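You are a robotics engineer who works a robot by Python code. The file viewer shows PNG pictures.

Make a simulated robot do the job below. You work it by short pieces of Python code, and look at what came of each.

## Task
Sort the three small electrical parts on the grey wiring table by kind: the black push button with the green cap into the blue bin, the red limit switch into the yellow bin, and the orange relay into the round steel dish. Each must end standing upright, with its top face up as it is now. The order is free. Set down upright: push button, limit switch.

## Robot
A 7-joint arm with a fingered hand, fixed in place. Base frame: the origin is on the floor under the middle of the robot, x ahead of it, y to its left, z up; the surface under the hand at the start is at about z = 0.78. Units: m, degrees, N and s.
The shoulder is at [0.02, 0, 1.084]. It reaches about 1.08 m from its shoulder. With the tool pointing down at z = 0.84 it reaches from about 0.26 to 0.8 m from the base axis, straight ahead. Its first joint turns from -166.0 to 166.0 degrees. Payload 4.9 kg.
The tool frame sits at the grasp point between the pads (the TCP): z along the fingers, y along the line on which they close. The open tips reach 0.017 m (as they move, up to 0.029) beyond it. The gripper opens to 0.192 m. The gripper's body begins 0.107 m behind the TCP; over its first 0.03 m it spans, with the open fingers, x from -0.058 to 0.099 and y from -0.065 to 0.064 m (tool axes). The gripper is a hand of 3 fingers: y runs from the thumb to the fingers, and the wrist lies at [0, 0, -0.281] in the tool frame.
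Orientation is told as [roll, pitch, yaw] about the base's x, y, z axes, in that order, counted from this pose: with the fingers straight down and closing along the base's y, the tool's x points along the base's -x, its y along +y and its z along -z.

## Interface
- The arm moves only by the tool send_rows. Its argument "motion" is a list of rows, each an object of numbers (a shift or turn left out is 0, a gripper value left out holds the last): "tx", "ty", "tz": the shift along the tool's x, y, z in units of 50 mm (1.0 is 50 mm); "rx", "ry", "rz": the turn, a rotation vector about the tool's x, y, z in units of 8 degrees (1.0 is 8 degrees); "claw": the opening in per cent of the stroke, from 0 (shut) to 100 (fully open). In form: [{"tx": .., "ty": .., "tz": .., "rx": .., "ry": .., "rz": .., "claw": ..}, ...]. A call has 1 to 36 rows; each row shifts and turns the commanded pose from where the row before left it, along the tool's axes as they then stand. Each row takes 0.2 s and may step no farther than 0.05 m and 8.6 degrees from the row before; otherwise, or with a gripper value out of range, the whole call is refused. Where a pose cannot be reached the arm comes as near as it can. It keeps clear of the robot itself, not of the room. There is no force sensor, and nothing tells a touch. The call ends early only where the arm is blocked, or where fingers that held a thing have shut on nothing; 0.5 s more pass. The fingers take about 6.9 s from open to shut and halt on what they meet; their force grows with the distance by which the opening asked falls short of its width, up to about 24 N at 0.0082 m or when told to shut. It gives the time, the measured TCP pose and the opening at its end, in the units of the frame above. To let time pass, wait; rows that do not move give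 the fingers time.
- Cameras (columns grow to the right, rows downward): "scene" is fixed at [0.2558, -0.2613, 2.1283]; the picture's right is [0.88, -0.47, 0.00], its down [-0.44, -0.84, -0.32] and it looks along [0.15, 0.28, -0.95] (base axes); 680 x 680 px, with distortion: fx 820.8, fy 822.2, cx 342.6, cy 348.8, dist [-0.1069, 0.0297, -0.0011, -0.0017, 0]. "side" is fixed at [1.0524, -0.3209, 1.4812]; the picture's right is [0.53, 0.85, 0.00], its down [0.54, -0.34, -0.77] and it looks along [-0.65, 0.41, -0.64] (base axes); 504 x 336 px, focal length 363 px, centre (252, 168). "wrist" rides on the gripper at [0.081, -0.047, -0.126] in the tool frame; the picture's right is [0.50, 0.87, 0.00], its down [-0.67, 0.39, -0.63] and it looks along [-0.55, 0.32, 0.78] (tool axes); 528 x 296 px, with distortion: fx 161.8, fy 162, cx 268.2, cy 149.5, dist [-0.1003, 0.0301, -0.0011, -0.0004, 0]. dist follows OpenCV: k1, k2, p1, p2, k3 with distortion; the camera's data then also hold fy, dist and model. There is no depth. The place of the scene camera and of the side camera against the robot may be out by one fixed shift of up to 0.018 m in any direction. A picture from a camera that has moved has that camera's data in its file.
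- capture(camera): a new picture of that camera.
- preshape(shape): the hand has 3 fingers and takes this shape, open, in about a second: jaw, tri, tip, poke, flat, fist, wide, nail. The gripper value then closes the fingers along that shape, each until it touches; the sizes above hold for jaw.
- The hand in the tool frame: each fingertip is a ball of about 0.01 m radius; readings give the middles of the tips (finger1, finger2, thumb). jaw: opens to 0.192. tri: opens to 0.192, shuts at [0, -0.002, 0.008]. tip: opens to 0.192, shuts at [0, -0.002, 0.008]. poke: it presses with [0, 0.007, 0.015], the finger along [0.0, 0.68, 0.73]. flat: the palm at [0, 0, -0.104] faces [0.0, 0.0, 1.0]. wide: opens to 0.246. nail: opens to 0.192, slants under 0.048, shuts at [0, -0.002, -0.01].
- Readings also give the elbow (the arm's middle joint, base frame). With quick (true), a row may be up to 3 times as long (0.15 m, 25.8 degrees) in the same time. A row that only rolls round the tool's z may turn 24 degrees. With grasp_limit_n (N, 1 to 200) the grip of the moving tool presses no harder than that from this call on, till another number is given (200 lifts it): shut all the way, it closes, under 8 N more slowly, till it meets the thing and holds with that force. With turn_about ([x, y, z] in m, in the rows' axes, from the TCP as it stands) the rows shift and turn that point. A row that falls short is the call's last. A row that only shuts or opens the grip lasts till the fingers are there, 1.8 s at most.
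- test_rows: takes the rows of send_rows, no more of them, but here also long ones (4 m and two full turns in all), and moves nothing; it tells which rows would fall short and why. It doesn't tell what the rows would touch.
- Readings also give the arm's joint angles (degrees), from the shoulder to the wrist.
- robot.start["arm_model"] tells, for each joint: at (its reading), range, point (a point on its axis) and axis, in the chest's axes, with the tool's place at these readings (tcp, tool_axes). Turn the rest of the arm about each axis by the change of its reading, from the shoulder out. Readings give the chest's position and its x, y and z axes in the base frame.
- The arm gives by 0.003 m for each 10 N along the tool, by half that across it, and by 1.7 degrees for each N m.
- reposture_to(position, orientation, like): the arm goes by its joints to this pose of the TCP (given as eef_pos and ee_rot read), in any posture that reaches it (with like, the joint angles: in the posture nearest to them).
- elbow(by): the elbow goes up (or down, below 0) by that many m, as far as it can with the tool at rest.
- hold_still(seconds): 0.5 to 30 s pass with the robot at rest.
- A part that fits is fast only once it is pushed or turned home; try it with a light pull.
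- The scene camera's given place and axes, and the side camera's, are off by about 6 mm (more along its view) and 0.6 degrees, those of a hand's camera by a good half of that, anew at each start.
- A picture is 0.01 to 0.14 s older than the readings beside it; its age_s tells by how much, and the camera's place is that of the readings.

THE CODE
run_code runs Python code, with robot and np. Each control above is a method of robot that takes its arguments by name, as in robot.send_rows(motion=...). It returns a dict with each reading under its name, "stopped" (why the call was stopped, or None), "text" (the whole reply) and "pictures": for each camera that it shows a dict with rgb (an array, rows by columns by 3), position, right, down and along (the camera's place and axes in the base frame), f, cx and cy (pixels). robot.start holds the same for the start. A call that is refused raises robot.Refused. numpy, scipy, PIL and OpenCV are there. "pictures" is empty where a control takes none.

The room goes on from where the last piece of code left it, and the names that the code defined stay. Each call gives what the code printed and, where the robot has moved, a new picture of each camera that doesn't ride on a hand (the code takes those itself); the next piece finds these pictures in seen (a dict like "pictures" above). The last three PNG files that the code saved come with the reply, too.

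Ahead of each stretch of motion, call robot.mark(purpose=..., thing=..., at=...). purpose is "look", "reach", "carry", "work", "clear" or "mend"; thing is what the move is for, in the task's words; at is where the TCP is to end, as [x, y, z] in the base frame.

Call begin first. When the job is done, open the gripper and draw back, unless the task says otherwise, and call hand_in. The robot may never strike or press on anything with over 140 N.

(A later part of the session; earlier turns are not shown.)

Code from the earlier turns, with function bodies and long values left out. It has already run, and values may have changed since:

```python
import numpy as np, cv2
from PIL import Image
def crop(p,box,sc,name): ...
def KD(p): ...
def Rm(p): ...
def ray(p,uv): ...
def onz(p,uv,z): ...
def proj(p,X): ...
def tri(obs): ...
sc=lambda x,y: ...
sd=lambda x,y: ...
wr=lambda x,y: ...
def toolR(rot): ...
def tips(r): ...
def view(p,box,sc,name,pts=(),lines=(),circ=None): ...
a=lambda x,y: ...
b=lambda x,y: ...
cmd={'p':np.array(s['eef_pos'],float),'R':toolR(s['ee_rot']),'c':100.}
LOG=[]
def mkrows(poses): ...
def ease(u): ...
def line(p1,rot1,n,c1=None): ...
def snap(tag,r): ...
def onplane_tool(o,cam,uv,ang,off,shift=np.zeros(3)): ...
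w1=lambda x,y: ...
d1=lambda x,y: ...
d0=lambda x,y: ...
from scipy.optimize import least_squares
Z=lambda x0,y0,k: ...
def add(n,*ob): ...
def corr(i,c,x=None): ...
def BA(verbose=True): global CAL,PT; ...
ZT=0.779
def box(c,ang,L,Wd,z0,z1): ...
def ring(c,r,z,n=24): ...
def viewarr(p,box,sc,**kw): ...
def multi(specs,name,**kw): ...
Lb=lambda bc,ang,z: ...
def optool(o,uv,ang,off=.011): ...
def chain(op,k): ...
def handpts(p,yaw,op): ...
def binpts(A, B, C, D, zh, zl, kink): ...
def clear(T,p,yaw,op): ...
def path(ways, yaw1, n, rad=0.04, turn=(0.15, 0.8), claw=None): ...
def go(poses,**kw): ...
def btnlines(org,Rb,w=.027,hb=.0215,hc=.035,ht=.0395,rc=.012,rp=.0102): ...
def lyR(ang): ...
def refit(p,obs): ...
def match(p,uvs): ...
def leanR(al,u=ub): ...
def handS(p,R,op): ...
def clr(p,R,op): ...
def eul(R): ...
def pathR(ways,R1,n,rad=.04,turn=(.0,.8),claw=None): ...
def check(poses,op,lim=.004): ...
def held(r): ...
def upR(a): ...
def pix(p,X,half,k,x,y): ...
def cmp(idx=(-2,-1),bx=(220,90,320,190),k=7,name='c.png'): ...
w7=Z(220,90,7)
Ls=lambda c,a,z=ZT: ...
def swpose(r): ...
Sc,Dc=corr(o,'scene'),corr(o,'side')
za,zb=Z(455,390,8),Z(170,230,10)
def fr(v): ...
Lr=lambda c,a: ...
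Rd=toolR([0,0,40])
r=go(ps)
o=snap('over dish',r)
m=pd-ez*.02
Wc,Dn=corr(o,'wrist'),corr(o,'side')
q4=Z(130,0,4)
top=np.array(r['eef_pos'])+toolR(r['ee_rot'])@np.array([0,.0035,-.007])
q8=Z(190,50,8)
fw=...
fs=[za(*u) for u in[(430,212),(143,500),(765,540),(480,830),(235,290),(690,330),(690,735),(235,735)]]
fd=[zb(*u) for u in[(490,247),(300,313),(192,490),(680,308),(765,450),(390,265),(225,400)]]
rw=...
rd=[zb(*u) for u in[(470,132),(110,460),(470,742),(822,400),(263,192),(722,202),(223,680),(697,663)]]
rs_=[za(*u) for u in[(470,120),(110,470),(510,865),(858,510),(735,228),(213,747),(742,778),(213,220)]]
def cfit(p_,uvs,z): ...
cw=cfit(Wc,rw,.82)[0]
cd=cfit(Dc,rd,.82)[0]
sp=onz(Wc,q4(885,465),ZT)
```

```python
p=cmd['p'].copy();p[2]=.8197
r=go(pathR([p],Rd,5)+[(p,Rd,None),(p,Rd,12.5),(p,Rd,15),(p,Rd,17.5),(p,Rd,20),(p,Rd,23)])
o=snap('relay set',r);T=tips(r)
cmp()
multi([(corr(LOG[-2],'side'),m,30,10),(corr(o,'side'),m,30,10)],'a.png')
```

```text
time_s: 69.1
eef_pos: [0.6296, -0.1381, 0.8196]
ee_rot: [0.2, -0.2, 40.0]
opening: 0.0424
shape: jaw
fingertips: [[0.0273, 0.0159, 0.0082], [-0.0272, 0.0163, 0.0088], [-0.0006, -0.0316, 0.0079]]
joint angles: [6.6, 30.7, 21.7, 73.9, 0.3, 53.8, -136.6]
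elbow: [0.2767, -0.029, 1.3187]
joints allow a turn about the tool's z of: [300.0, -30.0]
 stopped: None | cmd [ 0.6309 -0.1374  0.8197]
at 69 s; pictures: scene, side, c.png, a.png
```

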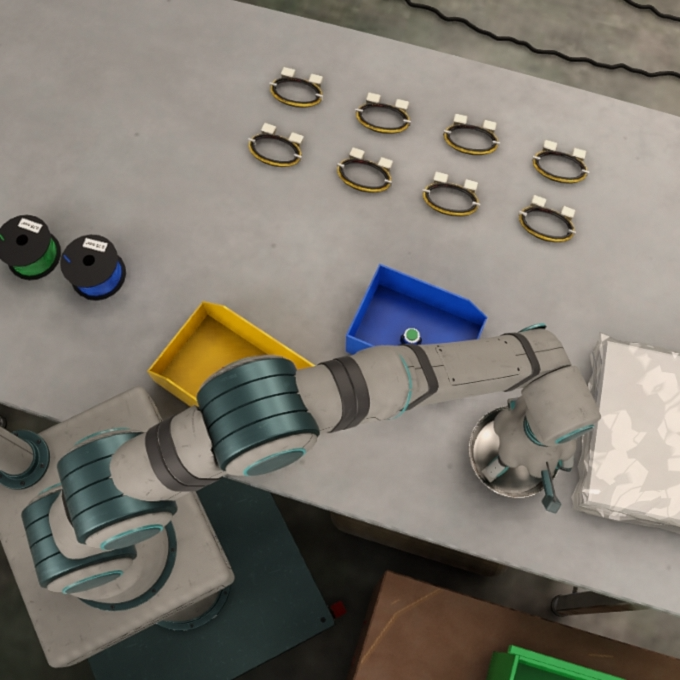

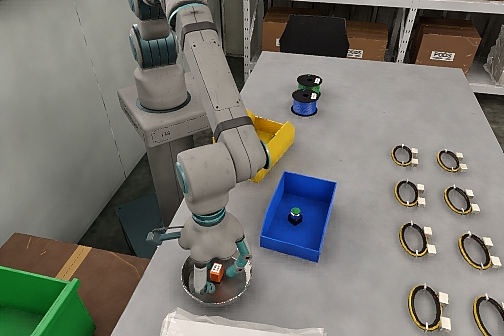

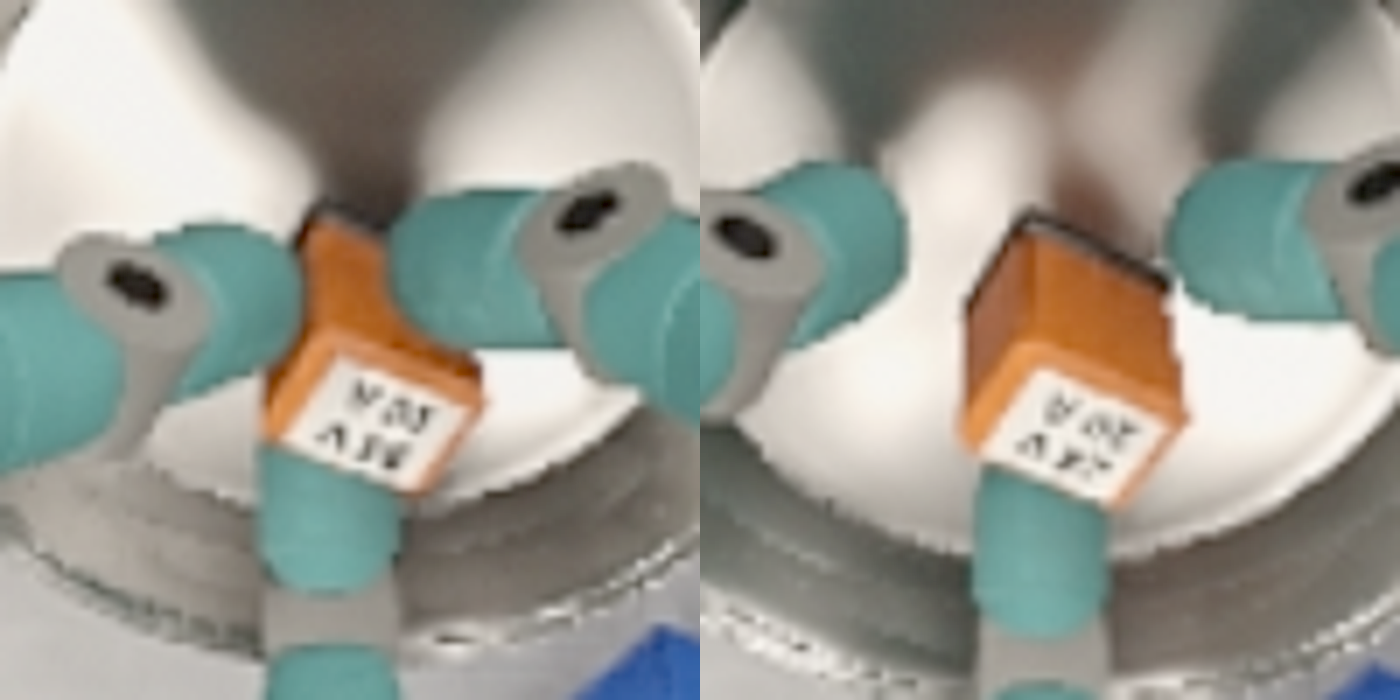

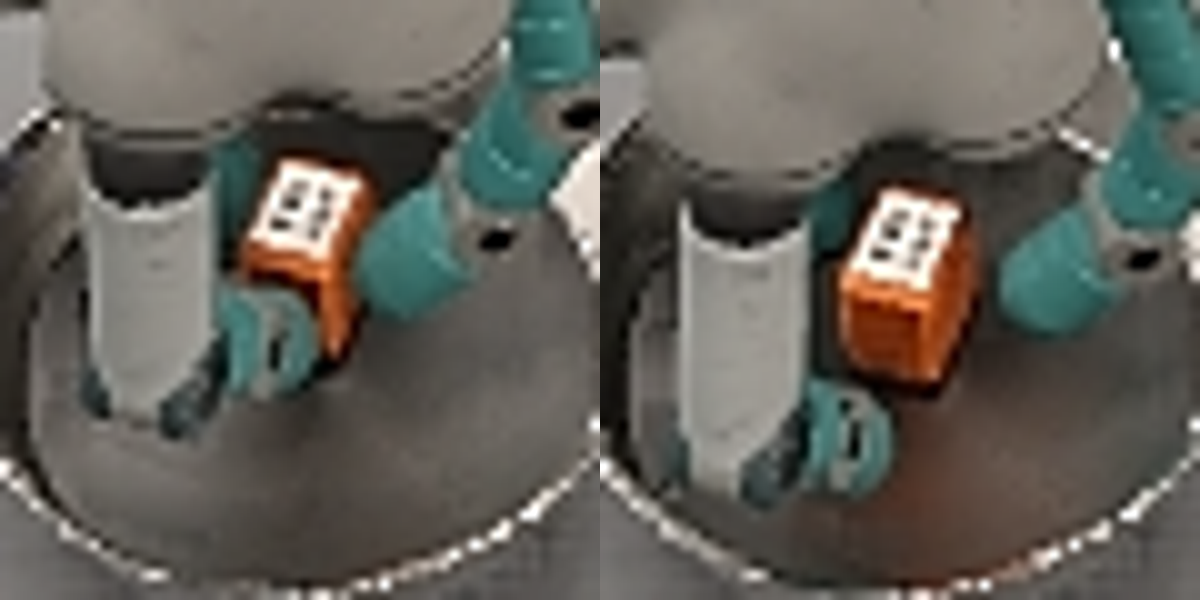

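```python
p0=cmd['p'];pe=np.array([.50,-.18,1.04])
ps=pathR([[p0[0],p0[1],.95],pe],Rd,27,rad=.06,claw=(100,0.02,1))
assert check(ps,.044,.02)
for p_,R_,c_ in ps[:10]:
    P_,r_=handS(p_,R_,c_*.00192);d=np.hypot(np.linalg.norm(P_[:,:2]-[.629,-.133],axis=1)-.074,P_[:,2]-.82)-r_;assert d.min()>.005,(d.min(),p_,c_)
robot.mark(purpose='clear',thing='orange relay',at=[float(v) for v in pe])
r=go(ps)
o=snap('end',r)
Se,De=corr(o,'scene'),corr(o,'side')
tg=[np.array([.577,.117,.80]),np.array([.288,.2,.79]),np.array([.628,-.133,.808])]
multi([(Se,t,24,10) for t in tg],'a.png');multi([(De,t,20,12) for t in tg],'b.png')
view(o['wrist'],(0,0,528,296),2.5,'c.png')
```

```text
max step 0.33 0.0 clear [0.0865 0.2668 0.0237] [ 1 26  0]
every row is in reach
fingertips at the last pose, as now bent (base frame): [[0.469, -0.186, 1.032], [0.51, -0.151, 1.032], [0.52, -0.204, 1.032]]
time_s: 74.9
eef_pos: [0.5002, -0.1798, 1.0401]
ee_rot: [0.2, -0.2, 40.0]
opening: 0.191
shape: jaw
fingertips: [[0.0915, 0.0529, 0.0069], [-0.0918, 0.0536, 0.0069], [0.0004, -0.1059, 0.007]]
joint angles: [13.1, 1.3, 17.0, 91.0, 0.3, 70.7, -143.1]
elbow: [0.1144, -0.0226, 1.4237]
joints allow a turn about the tool's z of: [310.0, -30.0]
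 stopped: None | cmd [ 0.5  -0.18  1.04]
at 75 s; pictures: scene, side, a.png, b.png, c.png
```

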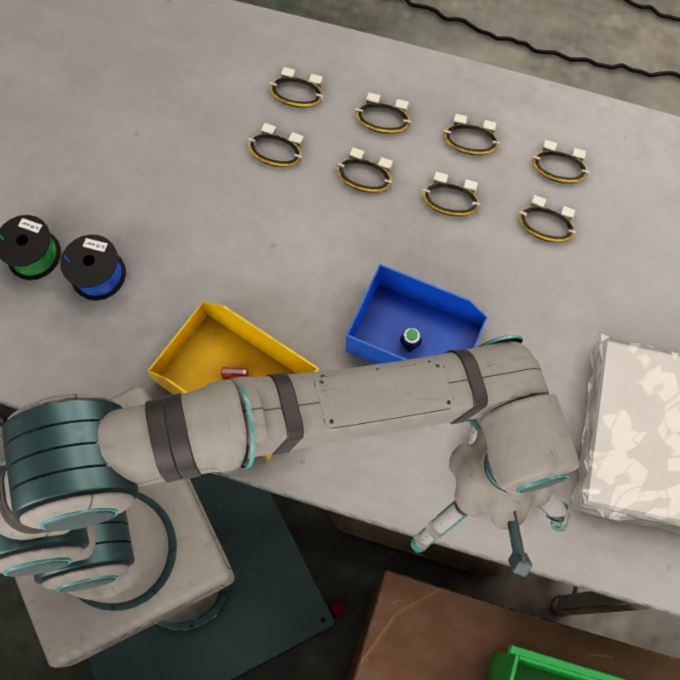

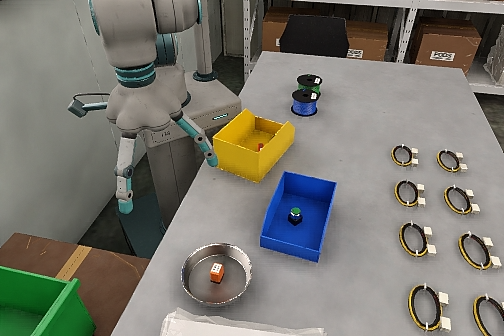

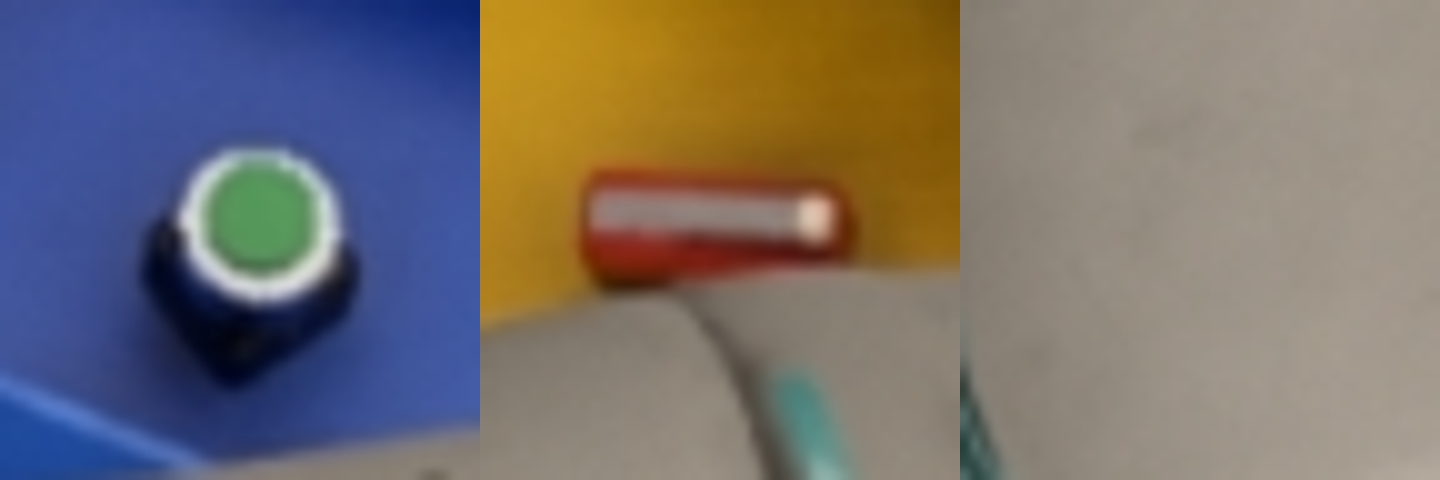

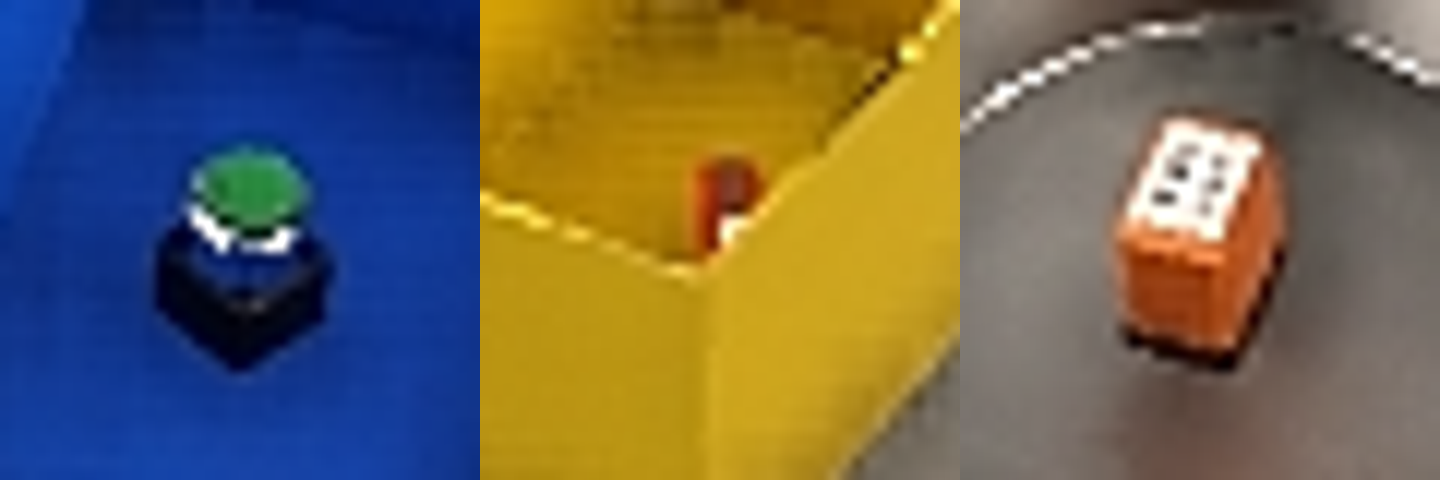

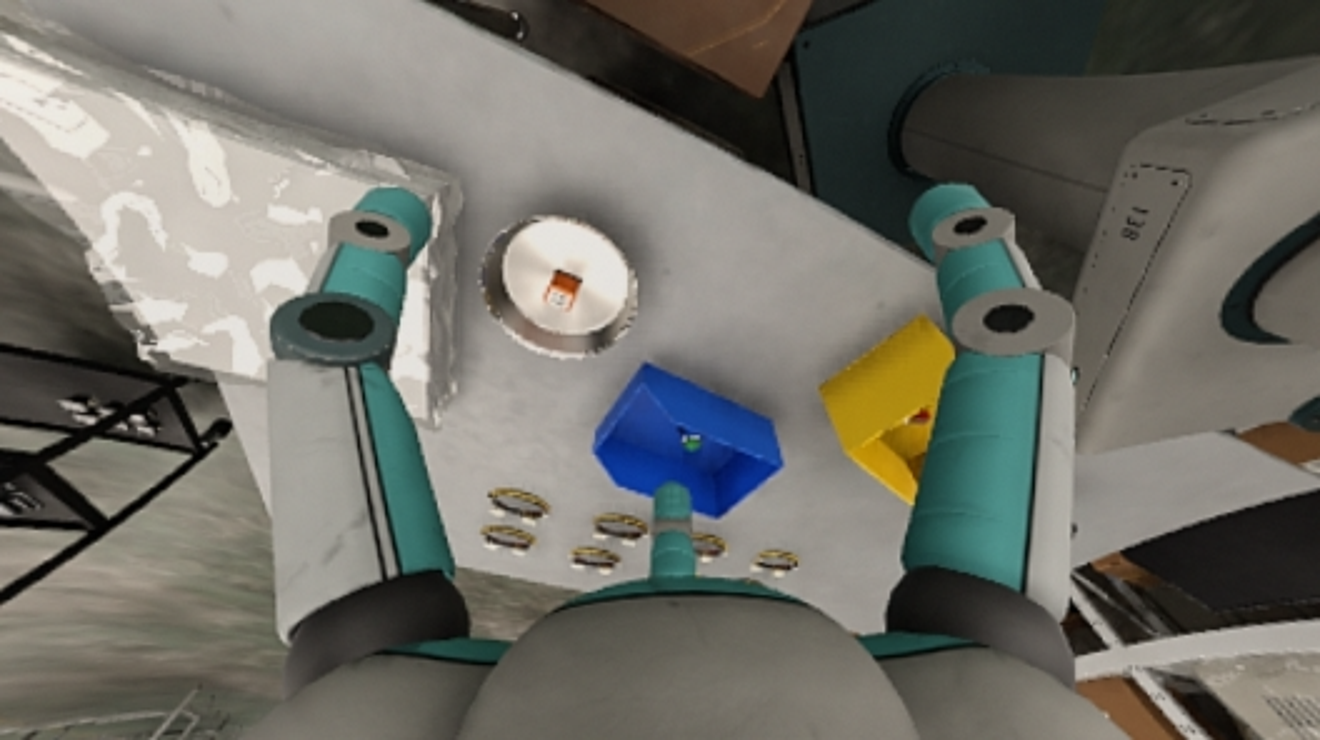

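Request:
hand_in()

```text
Handed in.
```

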